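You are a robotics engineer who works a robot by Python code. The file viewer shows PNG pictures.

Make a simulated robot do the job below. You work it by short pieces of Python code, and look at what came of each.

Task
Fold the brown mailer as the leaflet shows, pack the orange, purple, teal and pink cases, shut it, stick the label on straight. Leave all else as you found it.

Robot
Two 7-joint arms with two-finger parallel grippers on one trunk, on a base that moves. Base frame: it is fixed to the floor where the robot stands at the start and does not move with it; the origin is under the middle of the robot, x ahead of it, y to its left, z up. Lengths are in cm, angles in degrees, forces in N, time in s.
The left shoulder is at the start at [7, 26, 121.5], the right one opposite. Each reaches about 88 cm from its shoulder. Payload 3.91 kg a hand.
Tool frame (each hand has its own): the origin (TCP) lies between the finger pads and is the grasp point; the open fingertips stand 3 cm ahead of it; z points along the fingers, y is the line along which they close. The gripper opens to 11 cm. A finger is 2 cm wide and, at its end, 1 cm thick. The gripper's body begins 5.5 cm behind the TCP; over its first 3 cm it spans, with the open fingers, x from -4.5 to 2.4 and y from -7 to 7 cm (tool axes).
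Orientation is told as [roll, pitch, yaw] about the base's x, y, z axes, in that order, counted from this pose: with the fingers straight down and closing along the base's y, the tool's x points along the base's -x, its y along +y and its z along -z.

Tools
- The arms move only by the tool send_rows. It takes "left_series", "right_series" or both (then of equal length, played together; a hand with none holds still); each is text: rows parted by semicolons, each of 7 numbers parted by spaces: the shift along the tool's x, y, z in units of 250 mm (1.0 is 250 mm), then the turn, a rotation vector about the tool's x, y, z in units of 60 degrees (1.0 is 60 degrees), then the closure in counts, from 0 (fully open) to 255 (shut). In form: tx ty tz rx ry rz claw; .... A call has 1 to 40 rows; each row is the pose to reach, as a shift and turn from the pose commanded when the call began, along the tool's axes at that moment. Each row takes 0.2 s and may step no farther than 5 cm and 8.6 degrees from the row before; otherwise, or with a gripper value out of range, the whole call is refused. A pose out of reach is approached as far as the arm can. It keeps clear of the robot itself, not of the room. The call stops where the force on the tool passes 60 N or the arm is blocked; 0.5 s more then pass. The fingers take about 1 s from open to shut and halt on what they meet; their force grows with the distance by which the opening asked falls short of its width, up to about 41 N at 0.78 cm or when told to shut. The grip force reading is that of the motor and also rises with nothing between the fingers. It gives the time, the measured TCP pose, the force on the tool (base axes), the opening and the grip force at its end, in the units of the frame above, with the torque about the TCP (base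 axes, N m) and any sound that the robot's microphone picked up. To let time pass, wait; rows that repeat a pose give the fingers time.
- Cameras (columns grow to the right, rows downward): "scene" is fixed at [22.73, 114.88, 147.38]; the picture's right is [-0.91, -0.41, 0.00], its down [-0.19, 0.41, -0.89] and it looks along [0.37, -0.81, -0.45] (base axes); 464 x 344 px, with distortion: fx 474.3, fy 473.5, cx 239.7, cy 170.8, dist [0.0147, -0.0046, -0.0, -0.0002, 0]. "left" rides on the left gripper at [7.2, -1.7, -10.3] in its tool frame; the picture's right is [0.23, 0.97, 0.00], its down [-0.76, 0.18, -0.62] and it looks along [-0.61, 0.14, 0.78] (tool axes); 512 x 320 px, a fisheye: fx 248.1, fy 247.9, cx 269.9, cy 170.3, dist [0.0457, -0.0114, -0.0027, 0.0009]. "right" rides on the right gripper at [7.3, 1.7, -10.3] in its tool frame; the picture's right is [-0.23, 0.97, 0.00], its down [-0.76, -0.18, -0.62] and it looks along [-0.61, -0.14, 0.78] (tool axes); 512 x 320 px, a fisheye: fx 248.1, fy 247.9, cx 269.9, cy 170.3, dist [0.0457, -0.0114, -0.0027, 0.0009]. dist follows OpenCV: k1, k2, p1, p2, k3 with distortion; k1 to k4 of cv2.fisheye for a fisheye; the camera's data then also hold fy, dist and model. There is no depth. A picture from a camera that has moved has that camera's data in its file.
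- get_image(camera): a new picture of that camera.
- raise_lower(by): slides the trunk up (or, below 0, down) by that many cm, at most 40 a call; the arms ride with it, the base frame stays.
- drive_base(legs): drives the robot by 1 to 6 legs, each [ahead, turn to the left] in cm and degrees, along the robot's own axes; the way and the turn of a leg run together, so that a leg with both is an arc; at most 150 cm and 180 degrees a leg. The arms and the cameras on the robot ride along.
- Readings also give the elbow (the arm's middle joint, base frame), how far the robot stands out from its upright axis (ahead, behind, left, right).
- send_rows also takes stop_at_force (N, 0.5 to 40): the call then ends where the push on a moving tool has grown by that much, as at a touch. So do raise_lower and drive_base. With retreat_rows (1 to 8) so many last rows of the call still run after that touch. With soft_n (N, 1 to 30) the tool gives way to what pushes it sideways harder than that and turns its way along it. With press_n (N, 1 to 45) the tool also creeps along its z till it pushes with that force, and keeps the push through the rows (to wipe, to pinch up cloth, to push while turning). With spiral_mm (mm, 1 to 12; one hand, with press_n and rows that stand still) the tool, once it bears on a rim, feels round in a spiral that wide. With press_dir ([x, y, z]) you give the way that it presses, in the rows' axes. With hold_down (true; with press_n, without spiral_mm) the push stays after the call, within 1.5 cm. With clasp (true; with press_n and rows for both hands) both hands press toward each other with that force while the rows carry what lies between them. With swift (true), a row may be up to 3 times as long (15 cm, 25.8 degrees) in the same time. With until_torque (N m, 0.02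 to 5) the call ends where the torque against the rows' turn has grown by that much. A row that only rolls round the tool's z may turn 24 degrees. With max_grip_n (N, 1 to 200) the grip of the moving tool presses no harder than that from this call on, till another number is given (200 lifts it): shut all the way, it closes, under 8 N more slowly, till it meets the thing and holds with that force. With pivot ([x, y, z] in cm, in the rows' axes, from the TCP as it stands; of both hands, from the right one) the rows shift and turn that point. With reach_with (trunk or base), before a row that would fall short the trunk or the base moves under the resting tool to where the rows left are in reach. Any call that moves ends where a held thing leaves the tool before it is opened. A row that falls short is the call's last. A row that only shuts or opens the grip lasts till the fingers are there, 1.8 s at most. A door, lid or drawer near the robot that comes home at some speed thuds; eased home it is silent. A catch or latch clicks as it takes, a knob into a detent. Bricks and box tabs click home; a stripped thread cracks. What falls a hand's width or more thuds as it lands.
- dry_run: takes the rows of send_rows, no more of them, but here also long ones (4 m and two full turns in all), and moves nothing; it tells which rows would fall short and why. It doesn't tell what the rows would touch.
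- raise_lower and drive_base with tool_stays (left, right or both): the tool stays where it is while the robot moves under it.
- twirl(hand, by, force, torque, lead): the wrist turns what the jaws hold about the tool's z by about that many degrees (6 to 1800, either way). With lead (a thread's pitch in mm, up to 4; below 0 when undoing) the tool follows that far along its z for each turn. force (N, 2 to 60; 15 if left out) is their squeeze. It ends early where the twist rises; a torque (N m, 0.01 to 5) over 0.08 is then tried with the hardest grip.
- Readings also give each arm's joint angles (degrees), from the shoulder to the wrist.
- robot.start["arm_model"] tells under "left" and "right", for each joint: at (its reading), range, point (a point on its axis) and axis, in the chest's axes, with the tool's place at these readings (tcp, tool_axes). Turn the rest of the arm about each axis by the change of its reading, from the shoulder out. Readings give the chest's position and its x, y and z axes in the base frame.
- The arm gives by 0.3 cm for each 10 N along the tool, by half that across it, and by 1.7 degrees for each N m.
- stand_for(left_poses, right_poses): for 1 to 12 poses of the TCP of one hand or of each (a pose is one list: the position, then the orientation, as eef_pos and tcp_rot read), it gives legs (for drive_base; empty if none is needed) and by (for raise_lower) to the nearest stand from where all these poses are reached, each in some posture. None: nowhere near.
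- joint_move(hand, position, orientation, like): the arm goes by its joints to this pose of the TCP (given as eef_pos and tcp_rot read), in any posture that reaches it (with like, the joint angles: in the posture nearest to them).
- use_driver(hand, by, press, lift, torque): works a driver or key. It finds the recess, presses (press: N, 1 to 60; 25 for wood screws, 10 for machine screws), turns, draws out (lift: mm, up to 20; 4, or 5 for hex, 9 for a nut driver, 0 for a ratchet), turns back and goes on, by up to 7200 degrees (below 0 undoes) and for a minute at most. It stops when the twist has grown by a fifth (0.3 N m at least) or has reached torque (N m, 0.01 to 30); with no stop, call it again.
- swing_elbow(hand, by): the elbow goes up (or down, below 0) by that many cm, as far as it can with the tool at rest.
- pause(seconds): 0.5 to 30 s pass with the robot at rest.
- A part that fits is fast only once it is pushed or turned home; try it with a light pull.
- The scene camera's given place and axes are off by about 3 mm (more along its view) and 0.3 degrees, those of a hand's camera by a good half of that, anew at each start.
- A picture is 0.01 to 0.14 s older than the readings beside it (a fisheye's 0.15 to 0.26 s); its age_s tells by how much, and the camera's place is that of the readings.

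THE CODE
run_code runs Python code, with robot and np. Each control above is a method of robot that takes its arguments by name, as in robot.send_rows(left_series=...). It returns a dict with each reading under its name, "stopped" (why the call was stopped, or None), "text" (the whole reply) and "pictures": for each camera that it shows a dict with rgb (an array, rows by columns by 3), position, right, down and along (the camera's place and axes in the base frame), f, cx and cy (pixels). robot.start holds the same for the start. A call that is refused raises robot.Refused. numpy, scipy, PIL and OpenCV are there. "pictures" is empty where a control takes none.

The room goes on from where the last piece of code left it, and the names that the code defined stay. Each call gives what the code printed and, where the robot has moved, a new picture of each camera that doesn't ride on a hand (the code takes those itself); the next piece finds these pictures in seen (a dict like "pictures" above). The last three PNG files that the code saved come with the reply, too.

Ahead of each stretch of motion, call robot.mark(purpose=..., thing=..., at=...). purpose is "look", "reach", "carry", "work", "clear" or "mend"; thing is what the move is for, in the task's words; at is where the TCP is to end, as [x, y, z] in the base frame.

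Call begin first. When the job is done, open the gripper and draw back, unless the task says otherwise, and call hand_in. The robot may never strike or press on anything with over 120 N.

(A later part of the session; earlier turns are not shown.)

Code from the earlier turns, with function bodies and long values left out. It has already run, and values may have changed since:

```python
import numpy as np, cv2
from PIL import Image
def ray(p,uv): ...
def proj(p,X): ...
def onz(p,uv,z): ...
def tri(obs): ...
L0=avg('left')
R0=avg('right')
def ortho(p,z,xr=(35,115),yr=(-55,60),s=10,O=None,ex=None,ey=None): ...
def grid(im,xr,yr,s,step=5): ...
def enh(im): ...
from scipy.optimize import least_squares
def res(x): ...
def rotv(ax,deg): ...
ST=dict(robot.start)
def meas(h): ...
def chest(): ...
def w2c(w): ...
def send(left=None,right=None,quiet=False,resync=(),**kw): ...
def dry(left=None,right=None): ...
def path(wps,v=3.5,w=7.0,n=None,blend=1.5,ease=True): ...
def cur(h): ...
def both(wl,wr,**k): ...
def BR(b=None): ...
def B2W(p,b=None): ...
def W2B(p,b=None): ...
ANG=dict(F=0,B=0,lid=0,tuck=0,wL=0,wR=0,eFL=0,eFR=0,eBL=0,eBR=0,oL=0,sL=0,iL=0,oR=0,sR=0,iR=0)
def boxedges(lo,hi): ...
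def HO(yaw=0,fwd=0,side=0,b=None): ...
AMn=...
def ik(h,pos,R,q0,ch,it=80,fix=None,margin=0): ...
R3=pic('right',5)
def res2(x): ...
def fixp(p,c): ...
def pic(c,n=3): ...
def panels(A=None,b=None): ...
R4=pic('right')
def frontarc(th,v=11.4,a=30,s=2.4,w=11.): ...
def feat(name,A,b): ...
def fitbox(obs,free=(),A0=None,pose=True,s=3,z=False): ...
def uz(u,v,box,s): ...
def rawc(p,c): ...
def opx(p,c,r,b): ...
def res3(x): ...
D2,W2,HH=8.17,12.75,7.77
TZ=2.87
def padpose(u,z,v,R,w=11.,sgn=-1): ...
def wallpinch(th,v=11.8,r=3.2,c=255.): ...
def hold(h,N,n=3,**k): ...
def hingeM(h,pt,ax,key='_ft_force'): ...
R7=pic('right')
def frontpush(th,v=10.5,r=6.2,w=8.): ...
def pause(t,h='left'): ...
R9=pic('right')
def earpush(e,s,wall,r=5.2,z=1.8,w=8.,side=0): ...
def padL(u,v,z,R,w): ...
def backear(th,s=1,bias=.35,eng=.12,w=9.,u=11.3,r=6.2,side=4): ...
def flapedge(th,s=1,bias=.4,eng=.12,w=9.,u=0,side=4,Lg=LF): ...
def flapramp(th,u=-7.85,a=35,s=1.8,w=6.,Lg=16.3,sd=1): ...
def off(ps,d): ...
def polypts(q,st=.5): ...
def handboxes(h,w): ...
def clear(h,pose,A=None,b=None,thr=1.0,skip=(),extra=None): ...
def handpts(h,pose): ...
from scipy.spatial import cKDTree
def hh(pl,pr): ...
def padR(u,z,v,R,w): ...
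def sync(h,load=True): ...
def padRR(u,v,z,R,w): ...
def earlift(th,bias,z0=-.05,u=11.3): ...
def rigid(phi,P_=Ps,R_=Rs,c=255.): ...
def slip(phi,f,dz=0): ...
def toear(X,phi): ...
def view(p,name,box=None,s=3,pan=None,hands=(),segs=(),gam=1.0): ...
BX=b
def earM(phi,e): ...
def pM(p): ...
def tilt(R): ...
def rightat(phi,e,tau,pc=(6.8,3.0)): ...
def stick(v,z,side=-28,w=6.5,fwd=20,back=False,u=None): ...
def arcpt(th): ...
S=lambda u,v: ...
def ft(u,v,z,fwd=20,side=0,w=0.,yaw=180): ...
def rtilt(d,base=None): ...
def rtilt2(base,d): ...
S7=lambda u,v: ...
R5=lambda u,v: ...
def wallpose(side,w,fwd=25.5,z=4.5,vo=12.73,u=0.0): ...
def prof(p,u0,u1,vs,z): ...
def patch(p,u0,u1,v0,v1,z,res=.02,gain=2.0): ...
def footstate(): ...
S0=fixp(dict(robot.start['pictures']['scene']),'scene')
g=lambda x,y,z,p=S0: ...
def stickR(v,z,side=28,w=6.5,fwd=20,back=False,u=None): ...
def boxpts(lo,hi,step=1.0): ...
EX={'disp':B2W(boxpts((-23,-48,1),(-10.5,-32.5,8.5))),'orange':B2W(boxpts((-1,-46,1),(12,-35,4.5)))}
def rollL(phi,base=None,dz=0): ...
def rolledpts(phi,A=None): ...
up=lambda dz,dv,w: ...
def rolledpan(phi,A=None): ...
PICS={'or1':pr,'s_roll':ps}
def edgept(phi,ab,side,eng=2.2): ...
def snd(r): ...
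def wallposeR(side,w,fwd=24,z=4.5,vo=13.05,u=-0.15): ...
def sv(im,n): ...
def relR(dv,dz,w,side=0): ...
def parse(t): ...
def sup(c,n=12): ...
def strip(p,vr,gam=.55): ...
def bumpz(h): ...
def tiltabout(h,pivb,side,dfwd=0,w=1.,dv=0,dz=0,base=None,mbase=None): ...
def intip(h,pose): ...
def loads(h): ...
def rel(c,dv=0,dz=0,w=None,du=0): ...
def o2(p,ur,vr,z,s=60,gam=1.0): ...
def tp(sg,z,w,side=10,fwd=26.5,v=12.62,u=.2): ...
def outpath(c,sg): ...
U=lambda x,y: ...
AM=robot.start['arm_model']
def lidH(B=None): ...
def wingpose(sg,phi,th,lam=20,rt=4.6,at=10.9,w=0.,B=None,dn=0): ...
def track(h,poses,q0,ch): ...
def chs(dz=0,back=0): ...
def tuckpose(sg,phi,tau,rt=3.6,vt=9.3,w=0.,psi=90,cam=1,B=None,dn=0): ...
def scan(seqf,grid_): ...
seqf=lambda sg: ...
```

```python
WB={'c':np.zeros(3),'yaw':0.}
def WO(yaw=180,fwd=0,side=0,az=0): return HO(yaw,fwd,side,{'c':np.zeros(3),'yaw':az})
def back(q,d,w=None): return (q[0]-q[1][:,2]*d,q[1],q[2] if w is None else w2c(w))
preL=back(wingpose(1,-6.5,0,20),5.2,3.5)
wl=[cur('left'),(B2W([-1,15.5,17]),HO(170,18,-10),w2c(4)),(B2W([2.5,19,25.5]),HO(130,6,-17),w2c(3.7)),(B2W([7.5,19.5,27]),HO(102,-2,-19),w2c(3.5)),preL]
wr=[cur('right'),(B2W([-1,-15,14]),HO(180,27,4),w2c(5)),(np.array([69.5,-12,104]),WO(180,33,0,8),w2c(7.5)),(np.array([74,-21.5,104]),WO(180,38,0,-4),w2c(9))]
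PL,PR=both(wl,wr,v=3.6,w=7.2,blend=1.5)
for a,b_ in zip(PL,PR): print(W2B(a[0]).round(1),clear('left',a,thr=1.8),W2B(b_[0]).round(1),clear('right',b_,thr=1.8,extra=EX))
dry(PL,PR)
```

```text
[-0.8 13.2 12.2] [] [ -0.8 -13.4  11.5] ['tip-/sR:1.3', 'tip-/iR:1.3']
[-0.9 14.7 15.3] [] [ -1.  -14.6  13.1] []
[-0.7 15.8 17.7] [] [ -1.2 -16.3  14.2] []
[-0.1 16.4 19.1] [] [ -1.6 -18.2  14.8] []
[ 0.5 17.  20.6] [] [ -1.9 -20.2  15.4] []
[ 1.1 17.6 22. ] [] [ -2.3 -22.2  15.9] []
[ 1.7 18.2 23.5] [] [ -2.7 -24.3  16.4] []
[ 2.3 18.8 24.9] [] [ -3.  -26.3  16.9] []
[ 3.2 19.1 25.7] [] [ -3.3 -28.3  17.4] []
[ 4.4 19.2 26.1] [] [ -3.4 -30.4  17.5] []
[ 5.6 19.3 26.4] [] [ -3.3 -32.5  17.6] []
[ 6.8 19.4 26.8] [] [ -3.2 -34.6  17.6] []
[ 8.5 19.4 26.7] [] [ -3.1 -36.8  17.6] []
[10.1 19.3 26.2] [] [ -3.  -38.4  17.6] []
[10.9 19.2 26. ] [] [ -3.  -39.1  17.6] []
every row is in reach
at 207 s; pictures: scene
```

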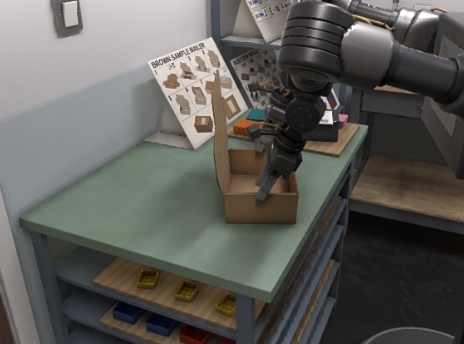

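```python
robot.mark(purpose='reach',thing='orange case',at=PR[-1][0].round(1).tolist())
r=send(PL,PR); snd(r)
plJ=sup('left',5); prJ=sup('right',10); psJ=sup('scene',10)
view(prJ,'a.png',s=3); view(psJ,'b.png',(140,20,390,235),5); view(plJ,'c.png',s=2,pan=panels());
```

```text
t 210.4 stopped: None
left pos [64.46, 37.69, 112.39] rot [7.3, 19.8, 115.0] F [-0.1, 0.1, 0.0] T [-0.04, -0.01, 0.02] w 3.61 g 0.1 q [121.7, 20.9, -127.2, 71.4, -57.8, 51.9, -114.2]
right pos [74.17, -21.61, 104.15] rot [0.4, 38.0, 176.1] F [-1.6, 0.2, 0.2] T [0.0, 0.04, -0.02] w 8.97 g 0.1 q [117.5, 52.3, -118.9, 121.5, -73.6, -27.4, -4.1]
SOUND: []
at 210 s; pictures: scene, a.png, b.png, c.png
```

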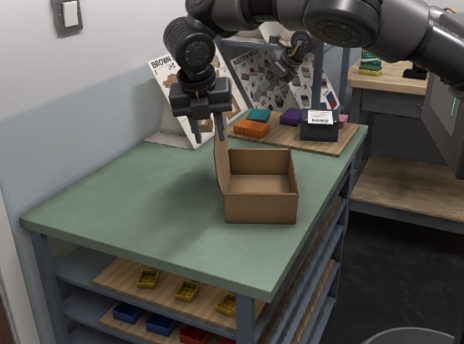

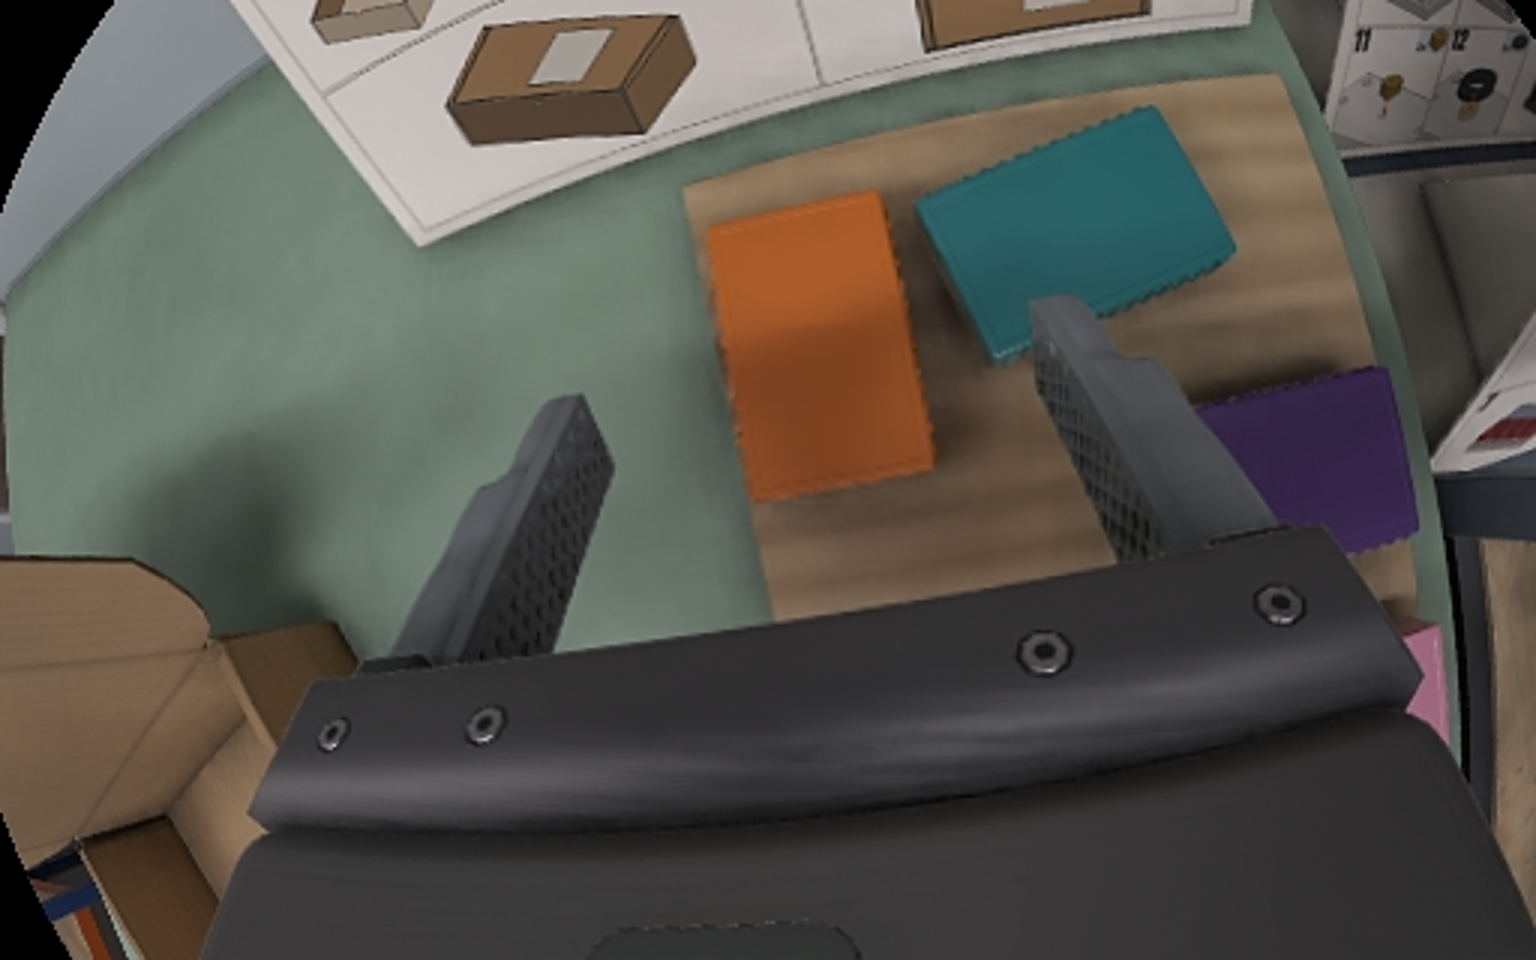

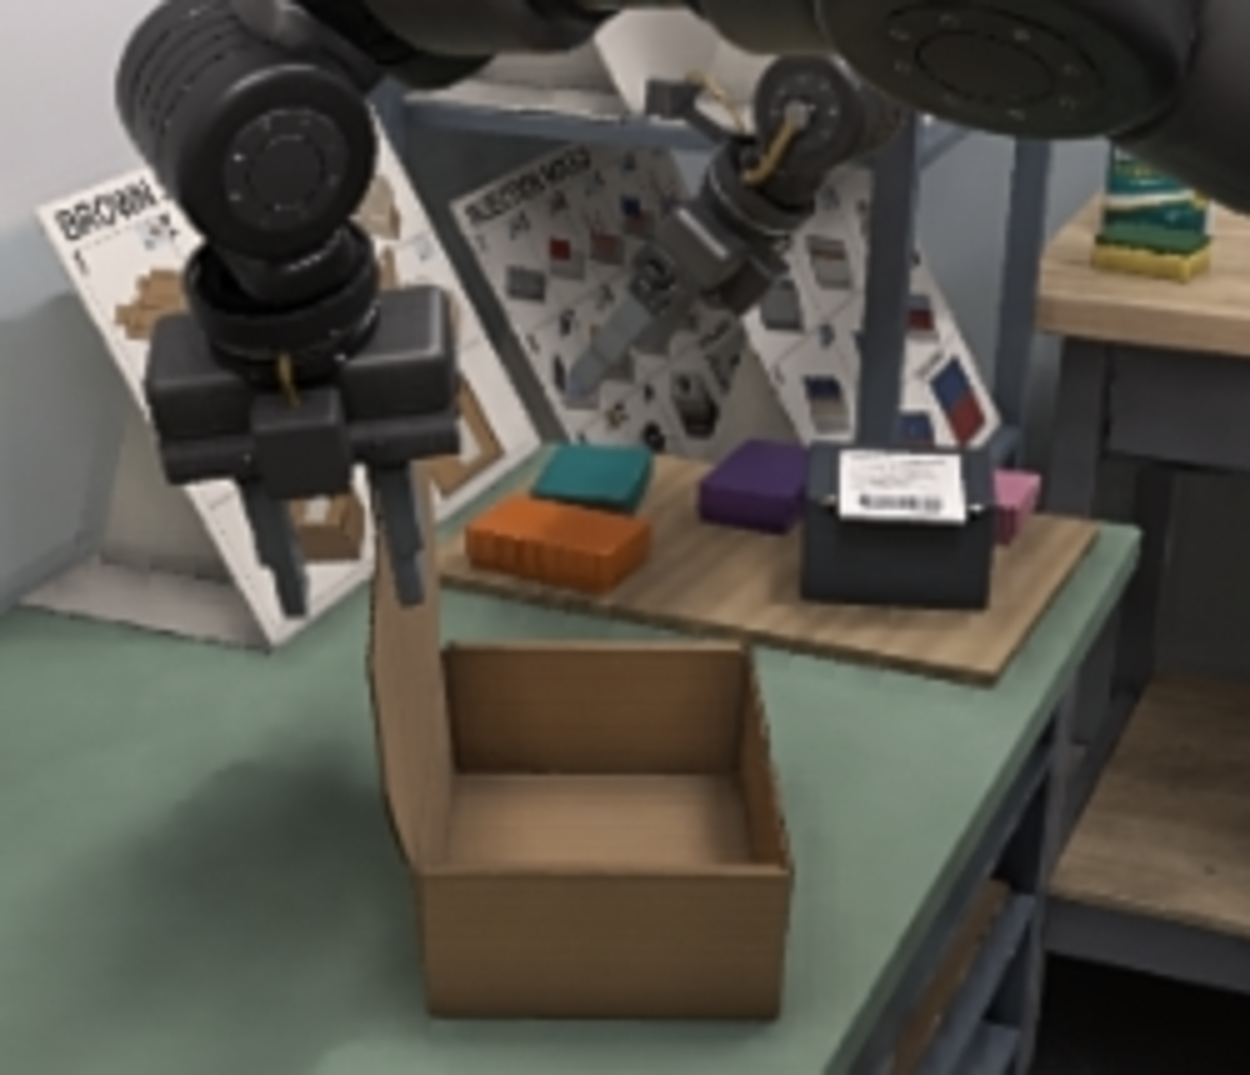

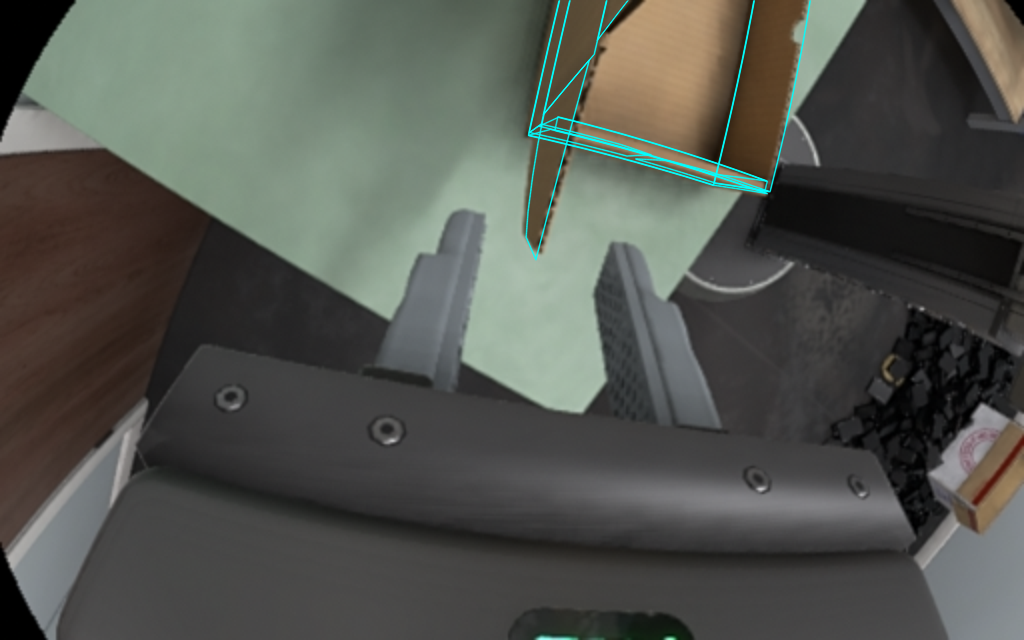

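```python
psJ=sup('scene',20)
view(psJ,'a.png',(225,100,360,145),12,gam=.75)
view(prJ,'b.png',(140,0,430,60),5)
Image.fromarray(grid(enh(ortho(prJ,90.3,(48,92),(-48,-12),28)),(48,92),(-48,-12),28,2) if isinstance(grid(enh(ortho(prJ,90.3,(48,92),(-48,-12),28)),(48,92),(-48,-12),28,2),np.ndarray) else np.array(grid(enh(ortho(prJ,90.3,(48,92),(-48,-12),28)),(48,92),(-48,-12),28,2))).save('c.png')
```

```text
at 210 s; pictures: a.png, b.png, c.png
```

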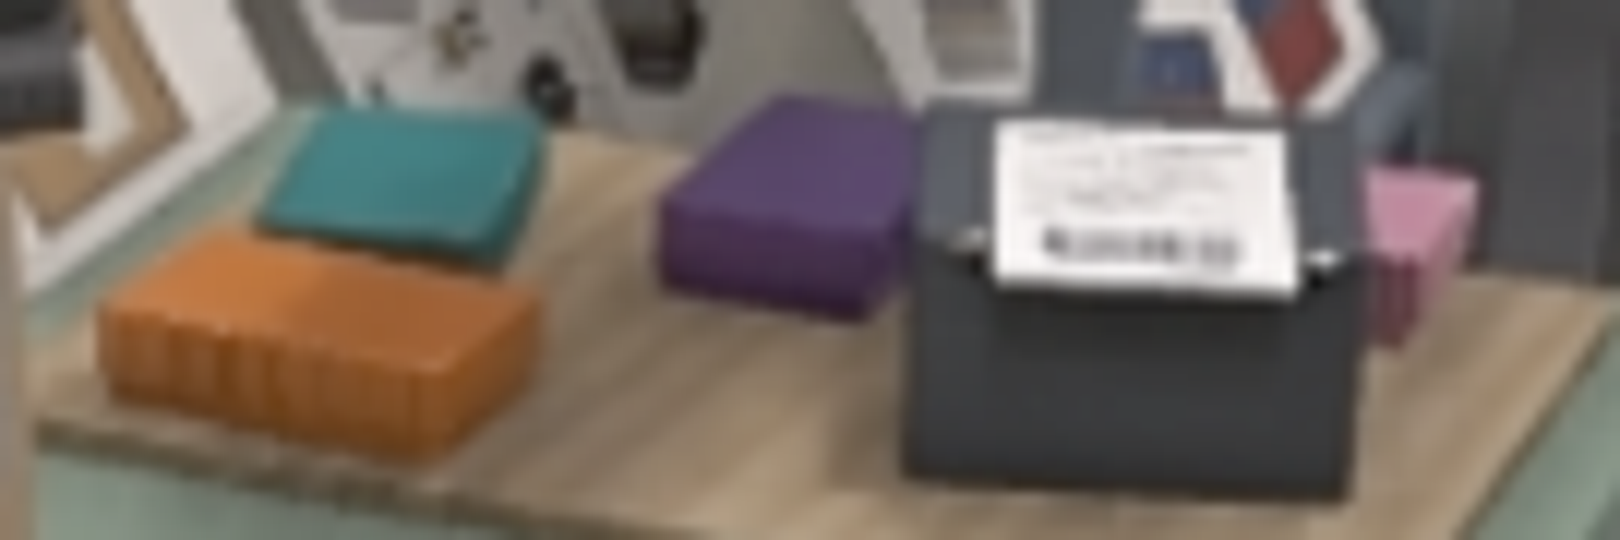

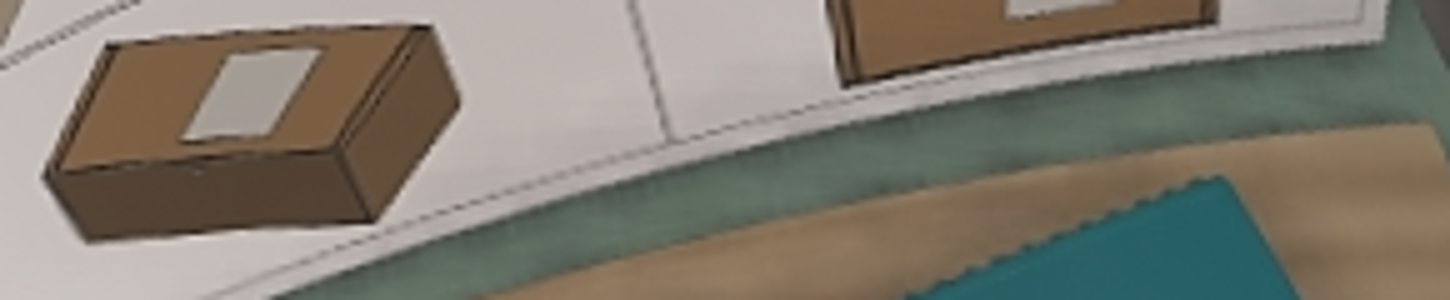

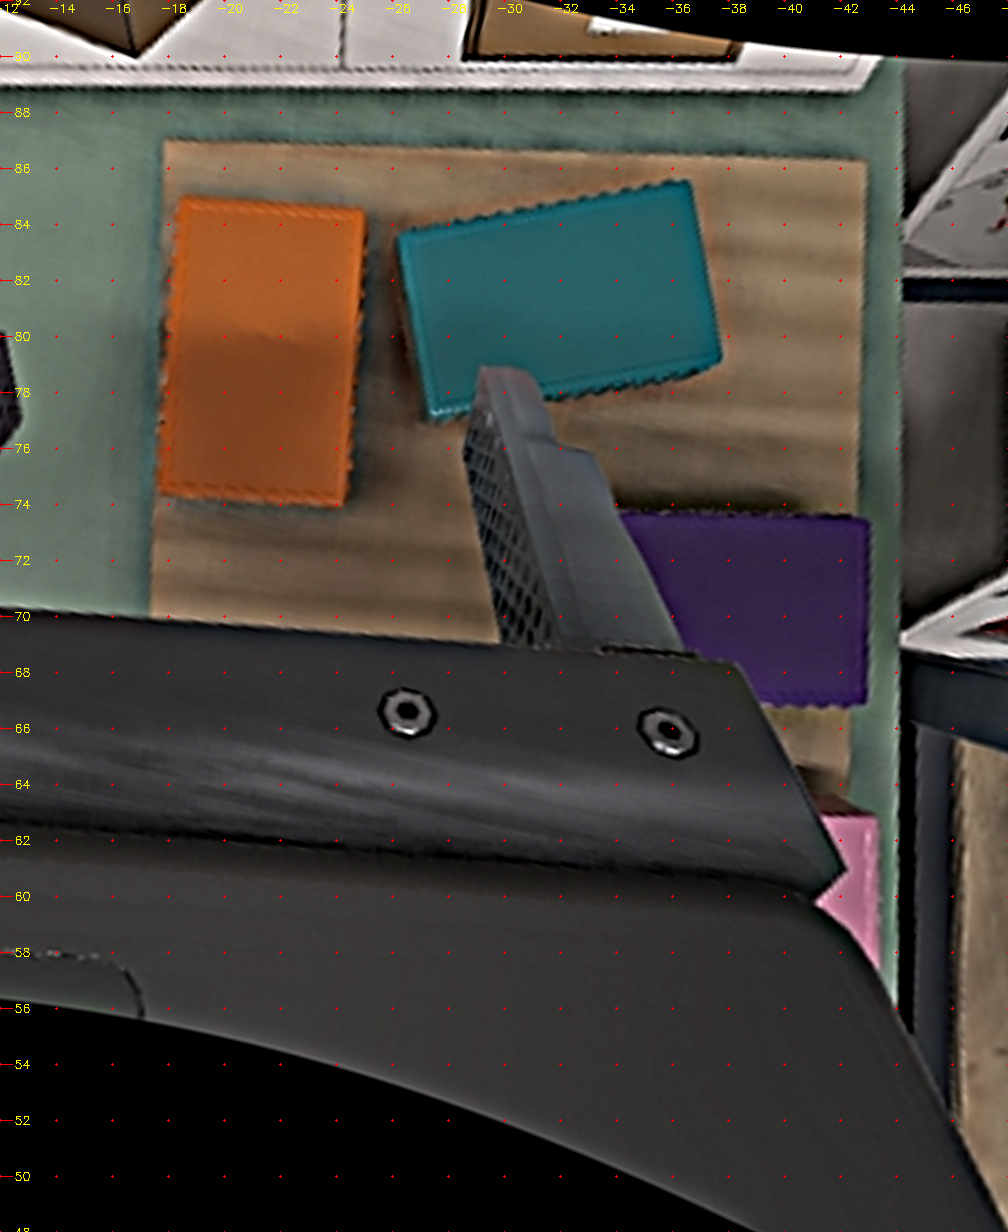

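```python
SZ=lambda x,y: np.array(uz(x,y,(225,100),12))
def cub(x,z0):
    cx,cy,a,L_,W_,H_=x; Rz=rotv([0,0,1],a)
    return lambda sx,sy,top: np.array([cx,cy,z0])+Rz@np.array([sx*L_/2,sy*W_/2,H_*top])
OBS={'orange':([79.4,-21.3,-4,10.6,6.6,3],[(prJ,U(706,230),1,1,1),(prJ,U(879,190),1,-1,1),(prJ,U(934,467),-1,-1,1),(prJ,U(757,503),-1,1,1),(psJ,SZ(100,305),1,1,1),(psJ,SZ(437,368),-1,1,1),(psJ,SZ(543,293),-1,-1,1),(psJ,SZ(105,400),1,1,0),(psJ,SZ(432,465),-1,1,0),(PICS['or1'],U(991,315),-1,1,1),(PICS['or1'],U(1349,473),-1,-1,1)]),
'teal':([81.5,-32.5,100,10.6,6.6,1.5],[(prJ,U(916,203),1,-1,1),(prJ,U(1154,104),-1,-1,1),(prJ,U(1236,250),-1,1,1),(prJ,U(996,363),1,1,1),(psJ,SZ(258,212),1,-1,1),(psJ,SZ(487,232),1,1,1),(psJ,SZ(545,120),-1,1,1),(psJ,SZ(325,107),-1,-1,1),(psJ,SZ(487,272),1,1,0)]),
'purple':([70.3,-37.5,88,10.6,6.6,3],[(prJ,U(1385,365),-1,-1,1),(prJ,U(1419,530),-1,1,1),(psJ,SZ(662,200),1,-1,1),(psJ,SZ(868,222),1,1,1),(psJ,SZ(780,97),-1,-1,1),(psJ,SZ(662,290),1,-1,0),(psJ,SZ(865,320),1,1,0)])}
CS={}
for n,(x0,ob_) in OBS.items():
    f=lambda x: np.concatenate([proj(p,cub(x[:6],x[6])(sx,sy,t))-uv for p,uv,sx,sy,t in ob_]+[[ (x[6]-87.2)*.5]])
    s=least_squares(f,x0+[87.3]); CS[n]=s.x; print(n,s.x.round(2),'top',(s.x[5]+s.x[6]).round(2),np.abs(s.fun).max().round(1))
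print('board corner',tri([(prJ,U(682,187)),(psJ,SZ(-40,405))]), tri([(prJ,U(1278,73)),(psJ,SZ(560,128))]))
for z in (90,90.5,91): print('pink',z,onz(prJ,U(1440,625),z).round(1),onz(psJ,SZ(1412,255),z).round(1),onz(psJ,SZ(1480,178),z).round(1))
print(onz(psJ,SZ(1402,348),87.3))
```

```text
orange [ 79.5  -21.37  -3.69  10.49   6.74   2.66  87.46] top 90.13 1.3
teal [ 81.28 -31.96 100.9   10.53   6.61   1.18  89.21] top 90.39 1.0
purple [ 70.29 -38.02  88.76  10.03   6.58   2.87  87.32] top 90.19 0.6
board corner (array([ 88.63, -17.23,  87.12]), [array([0.1, 0.2]), array([-0.1, -0. ])]) (array([ 84.06, -44.59,  88.12]), [array([ 9.6, 21.2]), array([-7.6, -2.7])])
pink 90 [ 62.6 -43.6  90. ] [ 52.7 -37.4  90. ] [ 52.3 -44.5  90. ]
pink 90.5 [ 62.8 -43.2  90.5] [ 52.4 -36.1  90.5] [ 52.1 -43.1  90.5]
pink 91 [ 63.  -42.8  91. ] [ 52.2 -34.7  91. ] [ 51.8 -41.7  91. ]
[ 52.64 -37.09  87.3 ]
at 210 s; pictures: none, as the robot has not moved
```

```python
S5=lambda x,y: np.array(uz(x,y,(140,20),5))
def raymeet(p1,uv1,p2,uvs):
    best=[]
    for f in np.linspace(-.5,1.6,85):
        uv=uvs[0]*(1-f)+uvs[1]*f; X,e=tri([(p1,uv1),(p2,uv)]); best.append((np.abs(e[0]).sum(),f,X))
    b=min(best,key=lambda t:t[0]); return round(b[1],2),b[2].round(1),b[0]
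print('shelf leaflet corner',raymeet(prJ,U(1328,150),psJ,(S5(452,200),S5(555,440))))
print('second leaflet corner',raymeet(prJ,U(1432,470),psJ,(S5(745,320),S5(810,445))))
# leaflet plane: bottom edge on the table, left edge from the scene
A_=onz(prJ,U(420,247),86.3); B_=onz(prJ,U(1252,25),86.3); print(A_,B_,onz(psJ,S5(272,648),86.3))
ex=(B_-A_)/np.linalg.norm(B_-A_); d=ray(psJ,S5(38,207)); o=psJ['position']; T_=o+d*((A_-o)@ex)/(d@ex); print('top left',T_,np.linalg.norm(T_-A_),np.linalg.norm(B_-A_))
ey=(T_-A_)/np.linalg.norm(T_-A_)
def leaf(p,xr,yr,s):
    X,Y=np.meshgrid(np.arange(xr[0],xr[1],1/s),np.arange(yr[1],yr[0],-1/s)); uv=proj(p,A_+X[...,None]*ex+Y[...,None]*ey).astype(np.float32)
    return cv2.remap(p['rgb'],uv[...,0],uv[...,1],cv2.INTER_CUBIC)
Image.fromarray(leaf(prJ,(0,44),(-1,14),35)).save('a.png')
Image.fromarray(leaf(S0,(0,44),(-1,40),30)).save('b.png')
```

```text
shelf leaflet corner (np.float64(1.6), array([ 89.9, -60. ,  69.5]), np.float64(0.0))
second leaflet corner (np.float64(1.42), array([ 68.1, -48.9,  84.3]), np.float64(0.0))
[91.43 -3.12 86.3 ] [ 91.08 -45.77  86.3 ] [91.54 -3.64 86.3 ]
top left [105.87  -3.24 112.84] 30.217360260684877 42.65615382763954
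at 210 s; pictures: a.png, b.png
```

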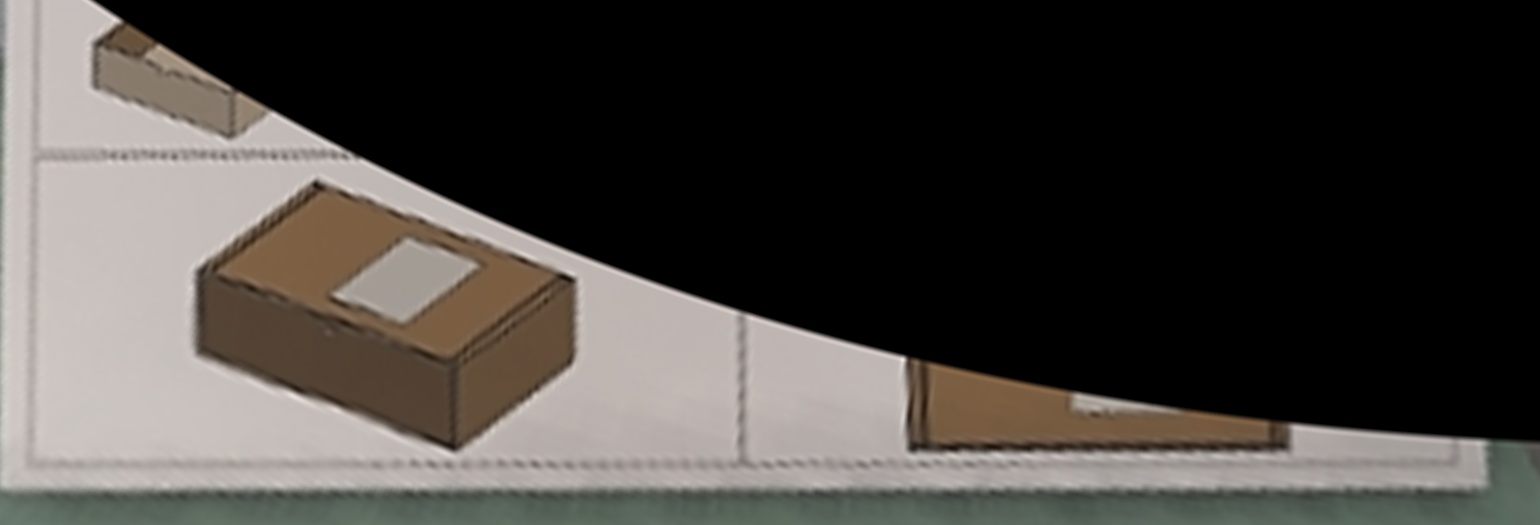

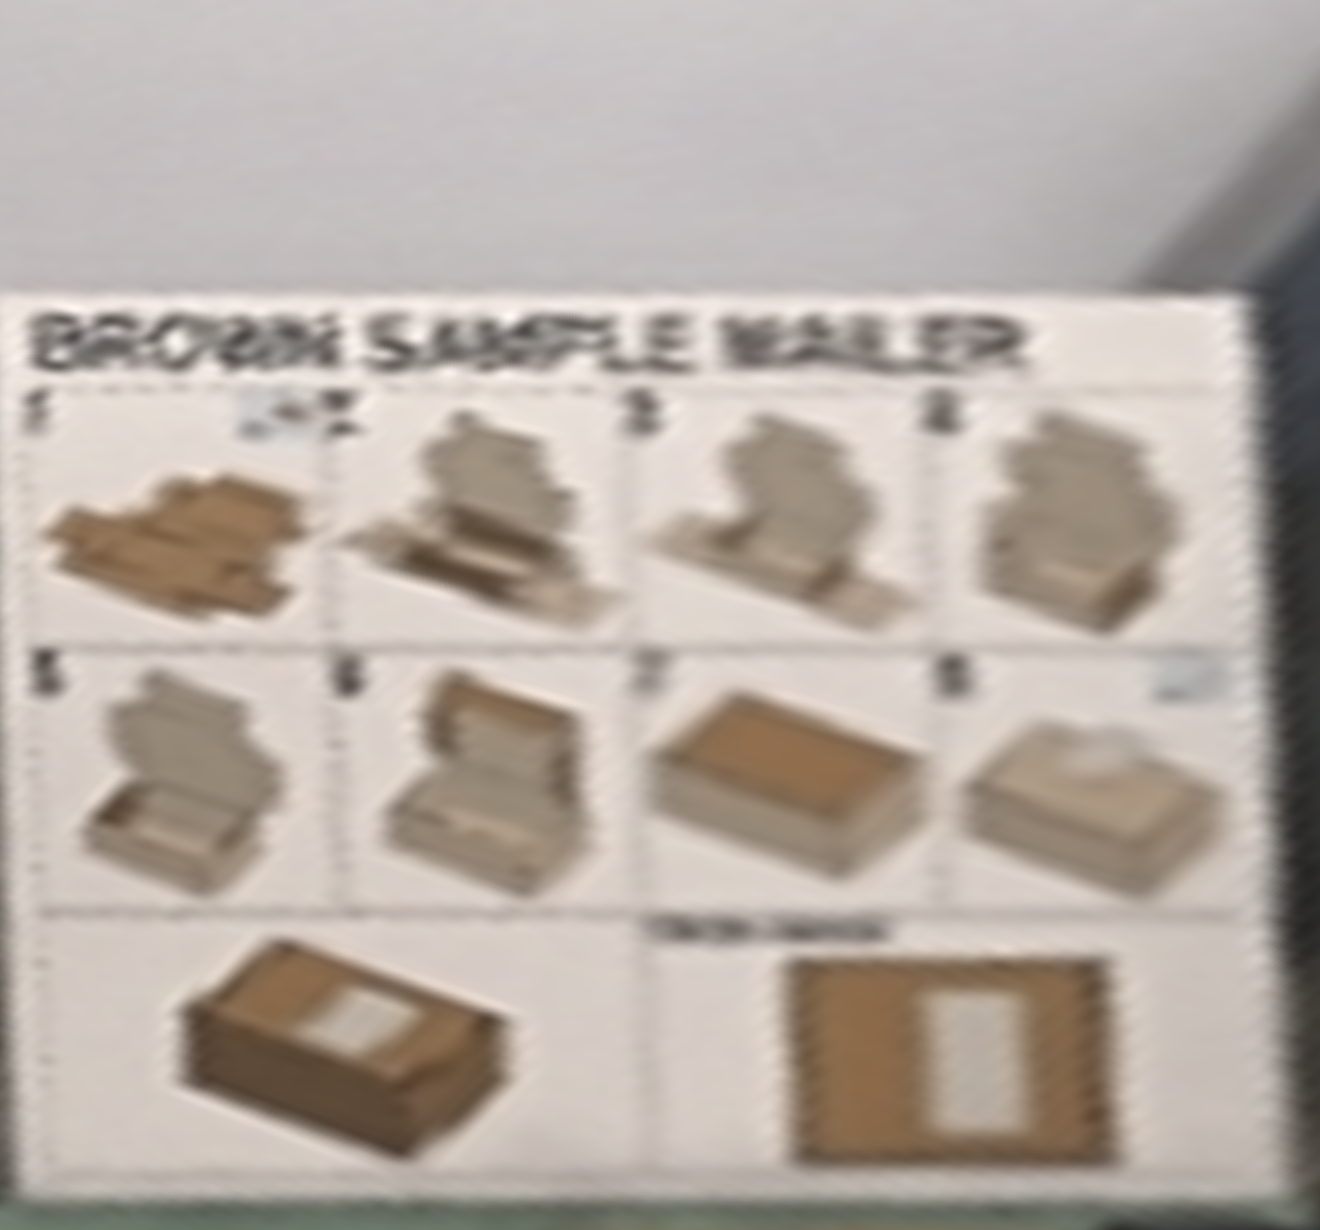

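```python
for y in (-49,-55,-62,-70):
    out=[]
    for uv in ((890,300),(1020,300),(370,50),(410,105),(700,140),(452,200)):
        d=ray(psJ,S5(*uv)); o=psJ['position']; out.append((o+d*(y-o[1])/d[1]).round(0).tolist())
    print(y,out)
for k in ('R0','R3','R4','R7','R9','L0'): p=globals()[k]; print(k,p['position'].round(0),np.round(p['along'],2))
Image.fromarray(np.concatenate([np.concatenate([R0['rgb'],R3['rgb'],L0['rgb']],1),np.concatenate([R4['rgb'],R7['rgb'],R9['rgb']],1)],0)).save('a.png')
view(prJ,'b.png',(420,0,512,260),5,gam=.6); view(psJ,'c.png',(200,0,400,150),7,gam=.7);
```

```text
-49 [[65.0, -49.0, 100.0], [56.0, -49.0, 101.0], [107.0, -49.0, 114.0], [103.0, -49.0, 111.0], [80.0, -49.0, 110.0], [100.0, -49.0, 104.0]]
-55 [[67.0, -55.0, 98.0], [57.0, -55.0, 99.0], [110.0, -55.0, 113.0], [106.0, -55.0, 109.0], [82.0, -55.0, 109.0], [103.0, -55.0, 102.0]]
-62 [[69.0, -62.0, 96.0], [59.0, -62.0, 97.0], [113.0, -62.0, 112.0], [110.0, -62.0, 108.0], [85.0, -62.0, 107.0], [106.0, -62.0, 100.0]]
-70 [[71.0, -70.0, 94.0], [60.0, -70.0, 95.0], [117.0, -70.0, 110.0], [114.0, -70.0, 106.0], [87.0, -70.0, 105.0], [110.0, -70.0, 98.0]]
R0 [ 31.  -4. 121.] [ 0.61 -0.14 -0.78]
R3 [ 72.  11. 101.] [-0.62 -0.09 -0.78]
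R4 [ 72.  11. 100.] [-0.61 -0.09 -0.78]
R7 [ 72.  11. 100.] [-0.61 -0.09 -0.79]
R9 [ 72.  11. 100.] [-0.61 -0.09 -0.79]
L0 [ 47.  32. 116.] [ 0.61  0.14 -0.78]
at 210 s; pictures: a.png, b.png, c.png
```

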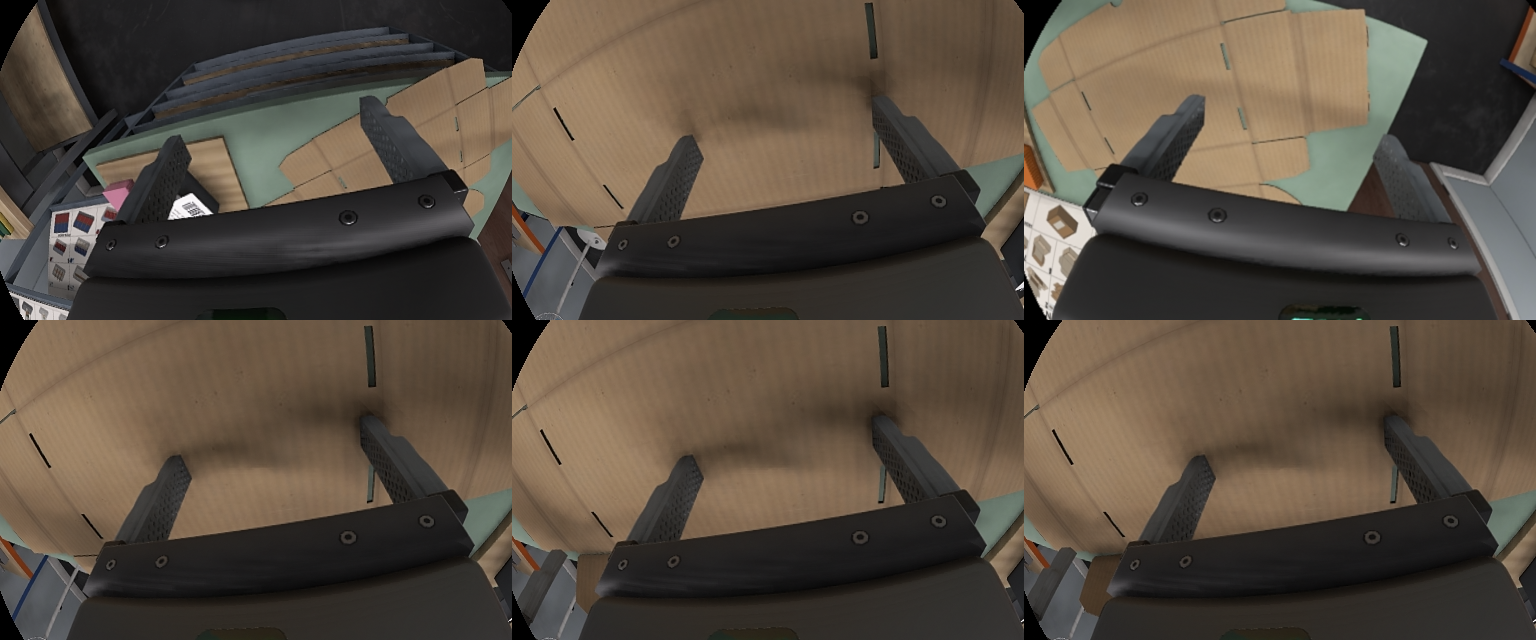

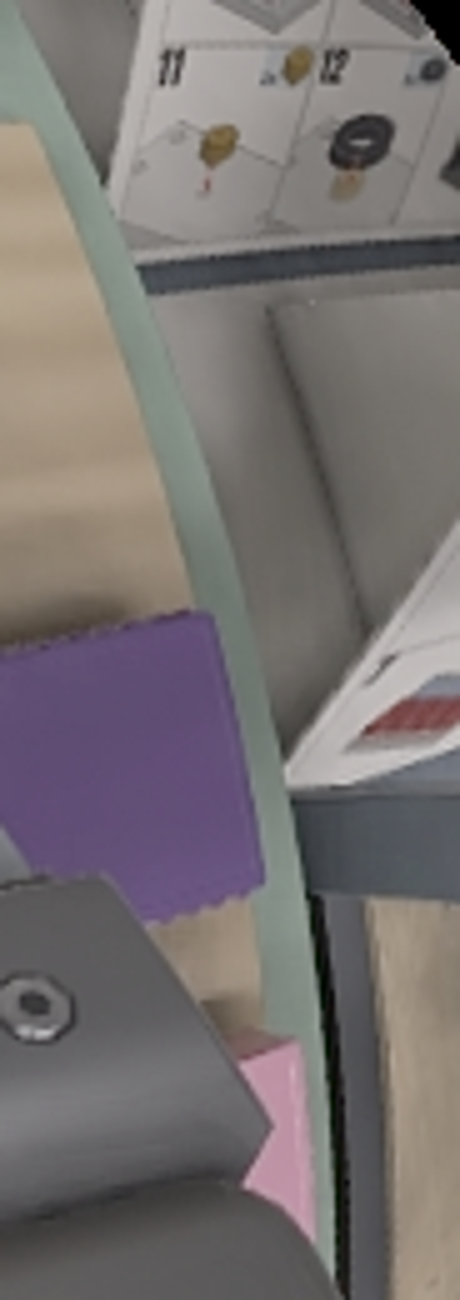

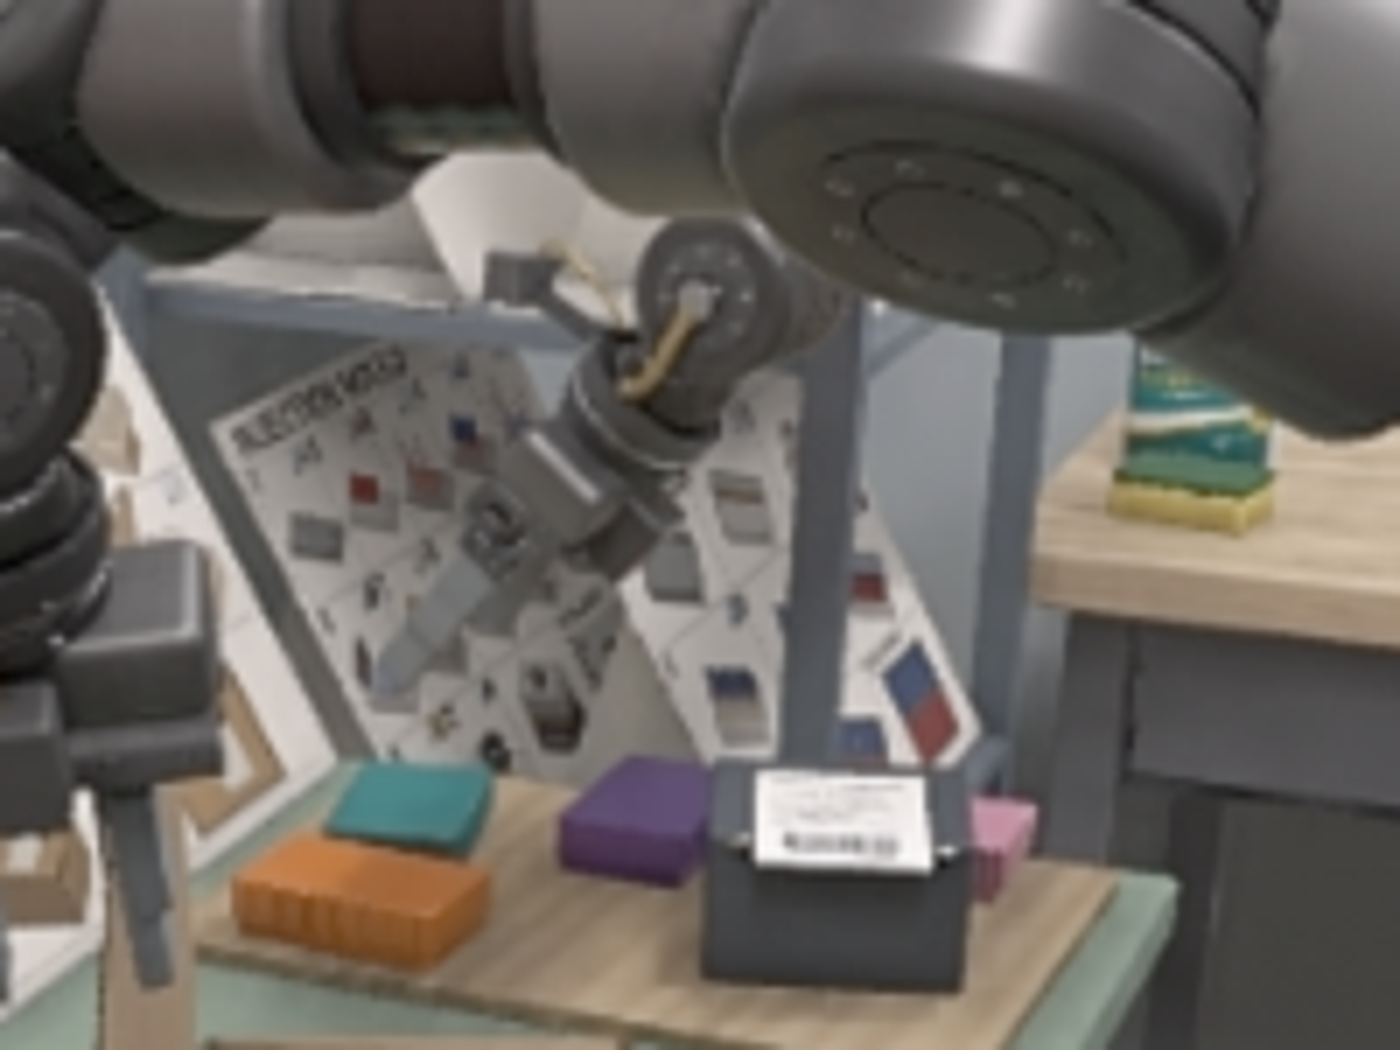

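```python
def bearing(p1,uv1,p2,uv2):
    d1=ray(p1,np.array(uv1))[:2]; d2=ray(p2,np.array(uv2))[:2]; t=np.linalg.solve(np.c_[d1,-d2],p2['position'][:2]-p1['position'][:2]); return p1['position'][:2]+d1*t[0]
for a,b_ in (((400,790),(795,600)),((400,895),(848,600)),((400,840),(820,600))):
    print(bearing(prJ,uz(*a,(420,0),5),psJ,uz(*b_,(200,0),7)).round(1))
print(prJ['position'])
ZB=87.35; CH=2.85
CASE={'orange':(79.5,-21.37,-3.7),'teal':(81.28,-31.96,100.9),'purple':(70.29,-38.1,88.8),'pink':(57.6,-40.2,0)}
def casepts(n):
    cx,cy,a=CASE[n]; return boxpts((-5.25,-3.35,0),(5.25,3.35,CH),.5)@rotv([0,0,1],a).T+[cx,cy,ZB]
def grasp(n,fwd=12,w=7.6,da=0,dz=0,tz=.65):
    cx,cy,a=CASE[n]; R=WO(180,fwd,0,a); return (np.array([cx,cy,ZB+tz+dz])+rotv([0,0,1],a)@[da,0,0]-R[:,2]*TZ,R,w2c(w))
def others(n): return {k:casepts(k) for k in CASE if k!=n}
g=grasp('orange',da=-.5); print(clear('right',g,thr=2,extra=others('orange')))
```

```text
[ 67.3 -51.2]
[ 64.3 -50.7]
[ 65.9 -50.9]
[ 73.14 -23.19 116.68]
['tip+/teal:0.5', 'fin+/teal:0.6']
at 210 s; pictures: none, as the robot has not moved
```

```python
g=grasp('orange',da=-.5); pre=grasp('orange',da=-.5,dz=3.2)
PR=path([cur('right'),grasp('orange',17,8,-1.2,7),pre],v=2.6,w=6,blend=1)
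dry(None,PR)
r=send(None,PR)
prK=pic('right',5)
def cedges(n):
    cx,cy,a=CASE[n]; Rz=rotv([0,0,1],a); return [(Rz@x+[cx,cy,ZB],Rz@y+[cx,cy,ZB]) for x,y in boxedges((-5.2,-3.3,0),(5.2,3.3,CH))]
view(prK,'a.png',s=3,segs=cedges('orange')+cedges('teal')+cedges('purple')+cedges('pink'))
print(meas('right')[0]-pre[0],ST['right_elbow'])
```

```text
every row is in reach
t 212.9 stopped: None
right pos [78.49, -21.24, 94.03] rot [0.1, 12.2, 176.4] F [0.0, -0.3, -0.3] T [-0.03, -0.01, 0.0] w 7.98 g 0.2 q [104.7, 44.4, -119.9, 89.1, -65.4, -0.3, -26.2]
[0.08 0.06 0.02] [58.17, -37.22, 127.19]
at 213 s; pictures: scene, a.png
```

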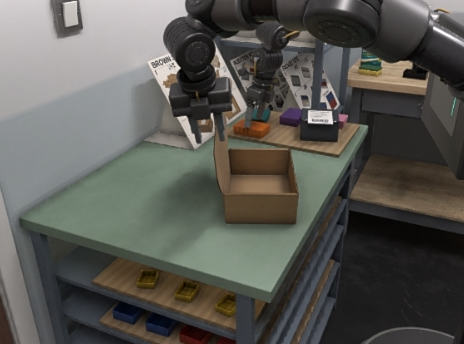

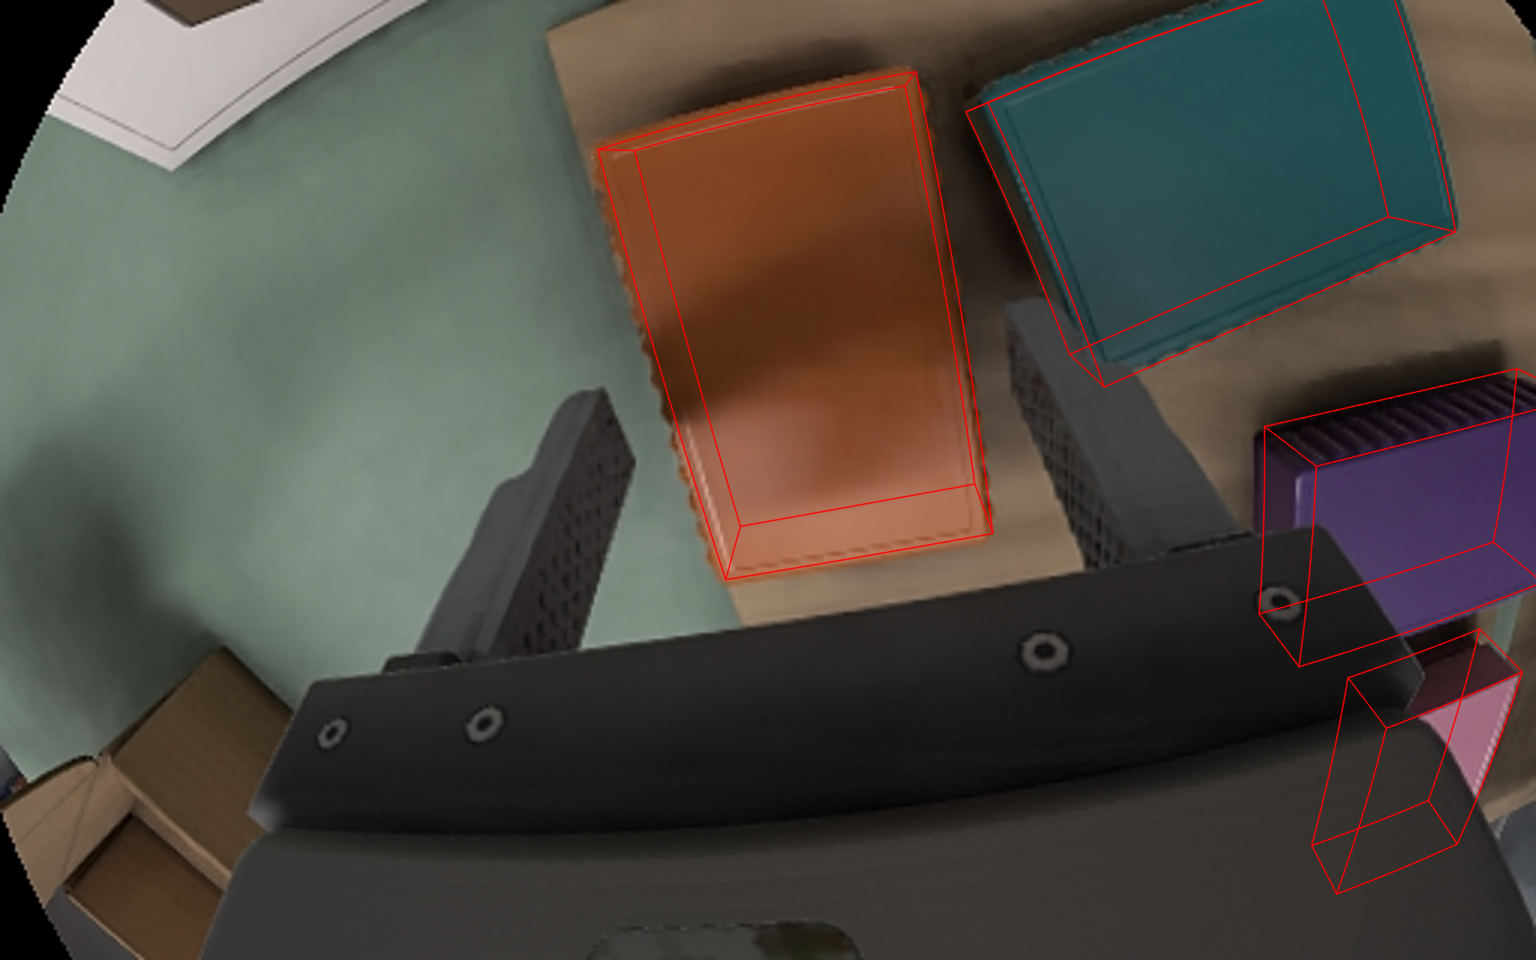

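```python
OBS['teal']=(OBS['teal'][0],OBS['teal'][1][:-1]+[(prK,U(981,92),1,-1,1),(prK,U(1107,370),1,1,1),(prK,U(1459,226),-1,1,1)])
OBS['purple']=(OBS['purple'][0],OBS['purple'][1]+[(prK,U(1298,472),1,-1,1),(prK,U(1254,432),1,-1,0)])
for n in ('teal','purple'):
    x0,ob_=OBS[n]
    f=lambda x: np.concatenate([proj(p,cub(x[:6],x[6])(sx,sy,t))-uv for p,uv,sx,sy,t in ob_]+[[ (x[6]-87.35)*5]])
    s=least_squares(f,x0+[87.3]); CS[n]=s.x; print(n,s.x.round(2),'top',(s.x[5]+s.x[6]).round(2),np.abs(s.fun).max().round(1))
P_,RR=meas('right')
for w in (7.6,7.98): print(w,[ (proj(prK,P_+RR@[1,s*(w/2+.12),TZ])*3+1).round() for s in (-1,1)])
```

```text
teal [ 81.47 -32.14 100.67  10.64   6.69   2.64  87.35] top 89.99 2.4
purple [ 70.24 -37.78  89.24  10.59   6.61   2.69  87.44] top 90.13 1.2
7.6 [array([611., 380.]), array([995., 299.])]
7.98 [array([603., 382.]), array([1004.,  297.])]
at 213 s; pictures: none, as the robot has not moved
```

```python
ZB=87.4; CH=2.7
CASE.update(teal=(81.47,-32.14,100.7),purple=(70.24,-37.8,89.2))
def place(v,layer,fwd=12,w=6.1,da=-.5,dz=0,u=.4,tz=.65):
    R=HO(180,fwd,0); return (B2W([u+da,v,layer*CH+tz+dz])-R[:,2]*TZ,R,w2c(w))
PR=[grasp('orange',12,7.45,-.5,dz) for dz in (2.6,1.4,.4,0)]+[grasp('orange',12,6.1,-.5)]*2
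r=send(None,PR)
ok=6.2<ST['right_gripper_width']<6.9 and ST['right_gripper_force']>8
print('held',ok)
if ok:
    wr=[cur('right'),grasp('orange',12,6.1,-.6,4.5),(B2W([-1.5,-27,13.5]),HO(170,12,0),w2c(6.1)),place(-12,0,dz=11,u=-.3),place(3.5,0,dz=11,u=.2),place(5.2,0,dz=7),place(5.2,0,dz=0)]
    PR=path(wr,v=3.4,w=7,blend=1.3)
    PR=PR[:-1]+[place(5.2,0,dz=.3),place(5.2,0,dz=0)]
    def heldpts(q,q0,n): return (casepts(n)-q0[0])@q0[1]@q[1].T+q[0]
    BP=np.concatenate([polypts(x) for k,x in panels().items() if k!='base']); TB=cKDTree(BP); g0=cur('right')
    for q in PR: print(W2B(q[0]).round(1),round(TB.query(heldpts(q,g0,'orange'))[0].min(),1),clear('right',q,thr=1.2,skip=('base',)))
    print(hh([cur('left')]*6,PR[-10:-4])); dry(None,PR)
```

```text
t 214.8 stopped: None
right pos [78.36, -21.44, 90.98] rot [0.2, 12.2, 176.5] F [-0.7, -0.6, -0.2] T [-0.01, -0.01, 0.01] w 6.93 g 33.0 q [101.8, 43.7, -121.7, 87.9, -61.6, -1.7, -26.4]
held False
at 215 s; pictures: scene
```

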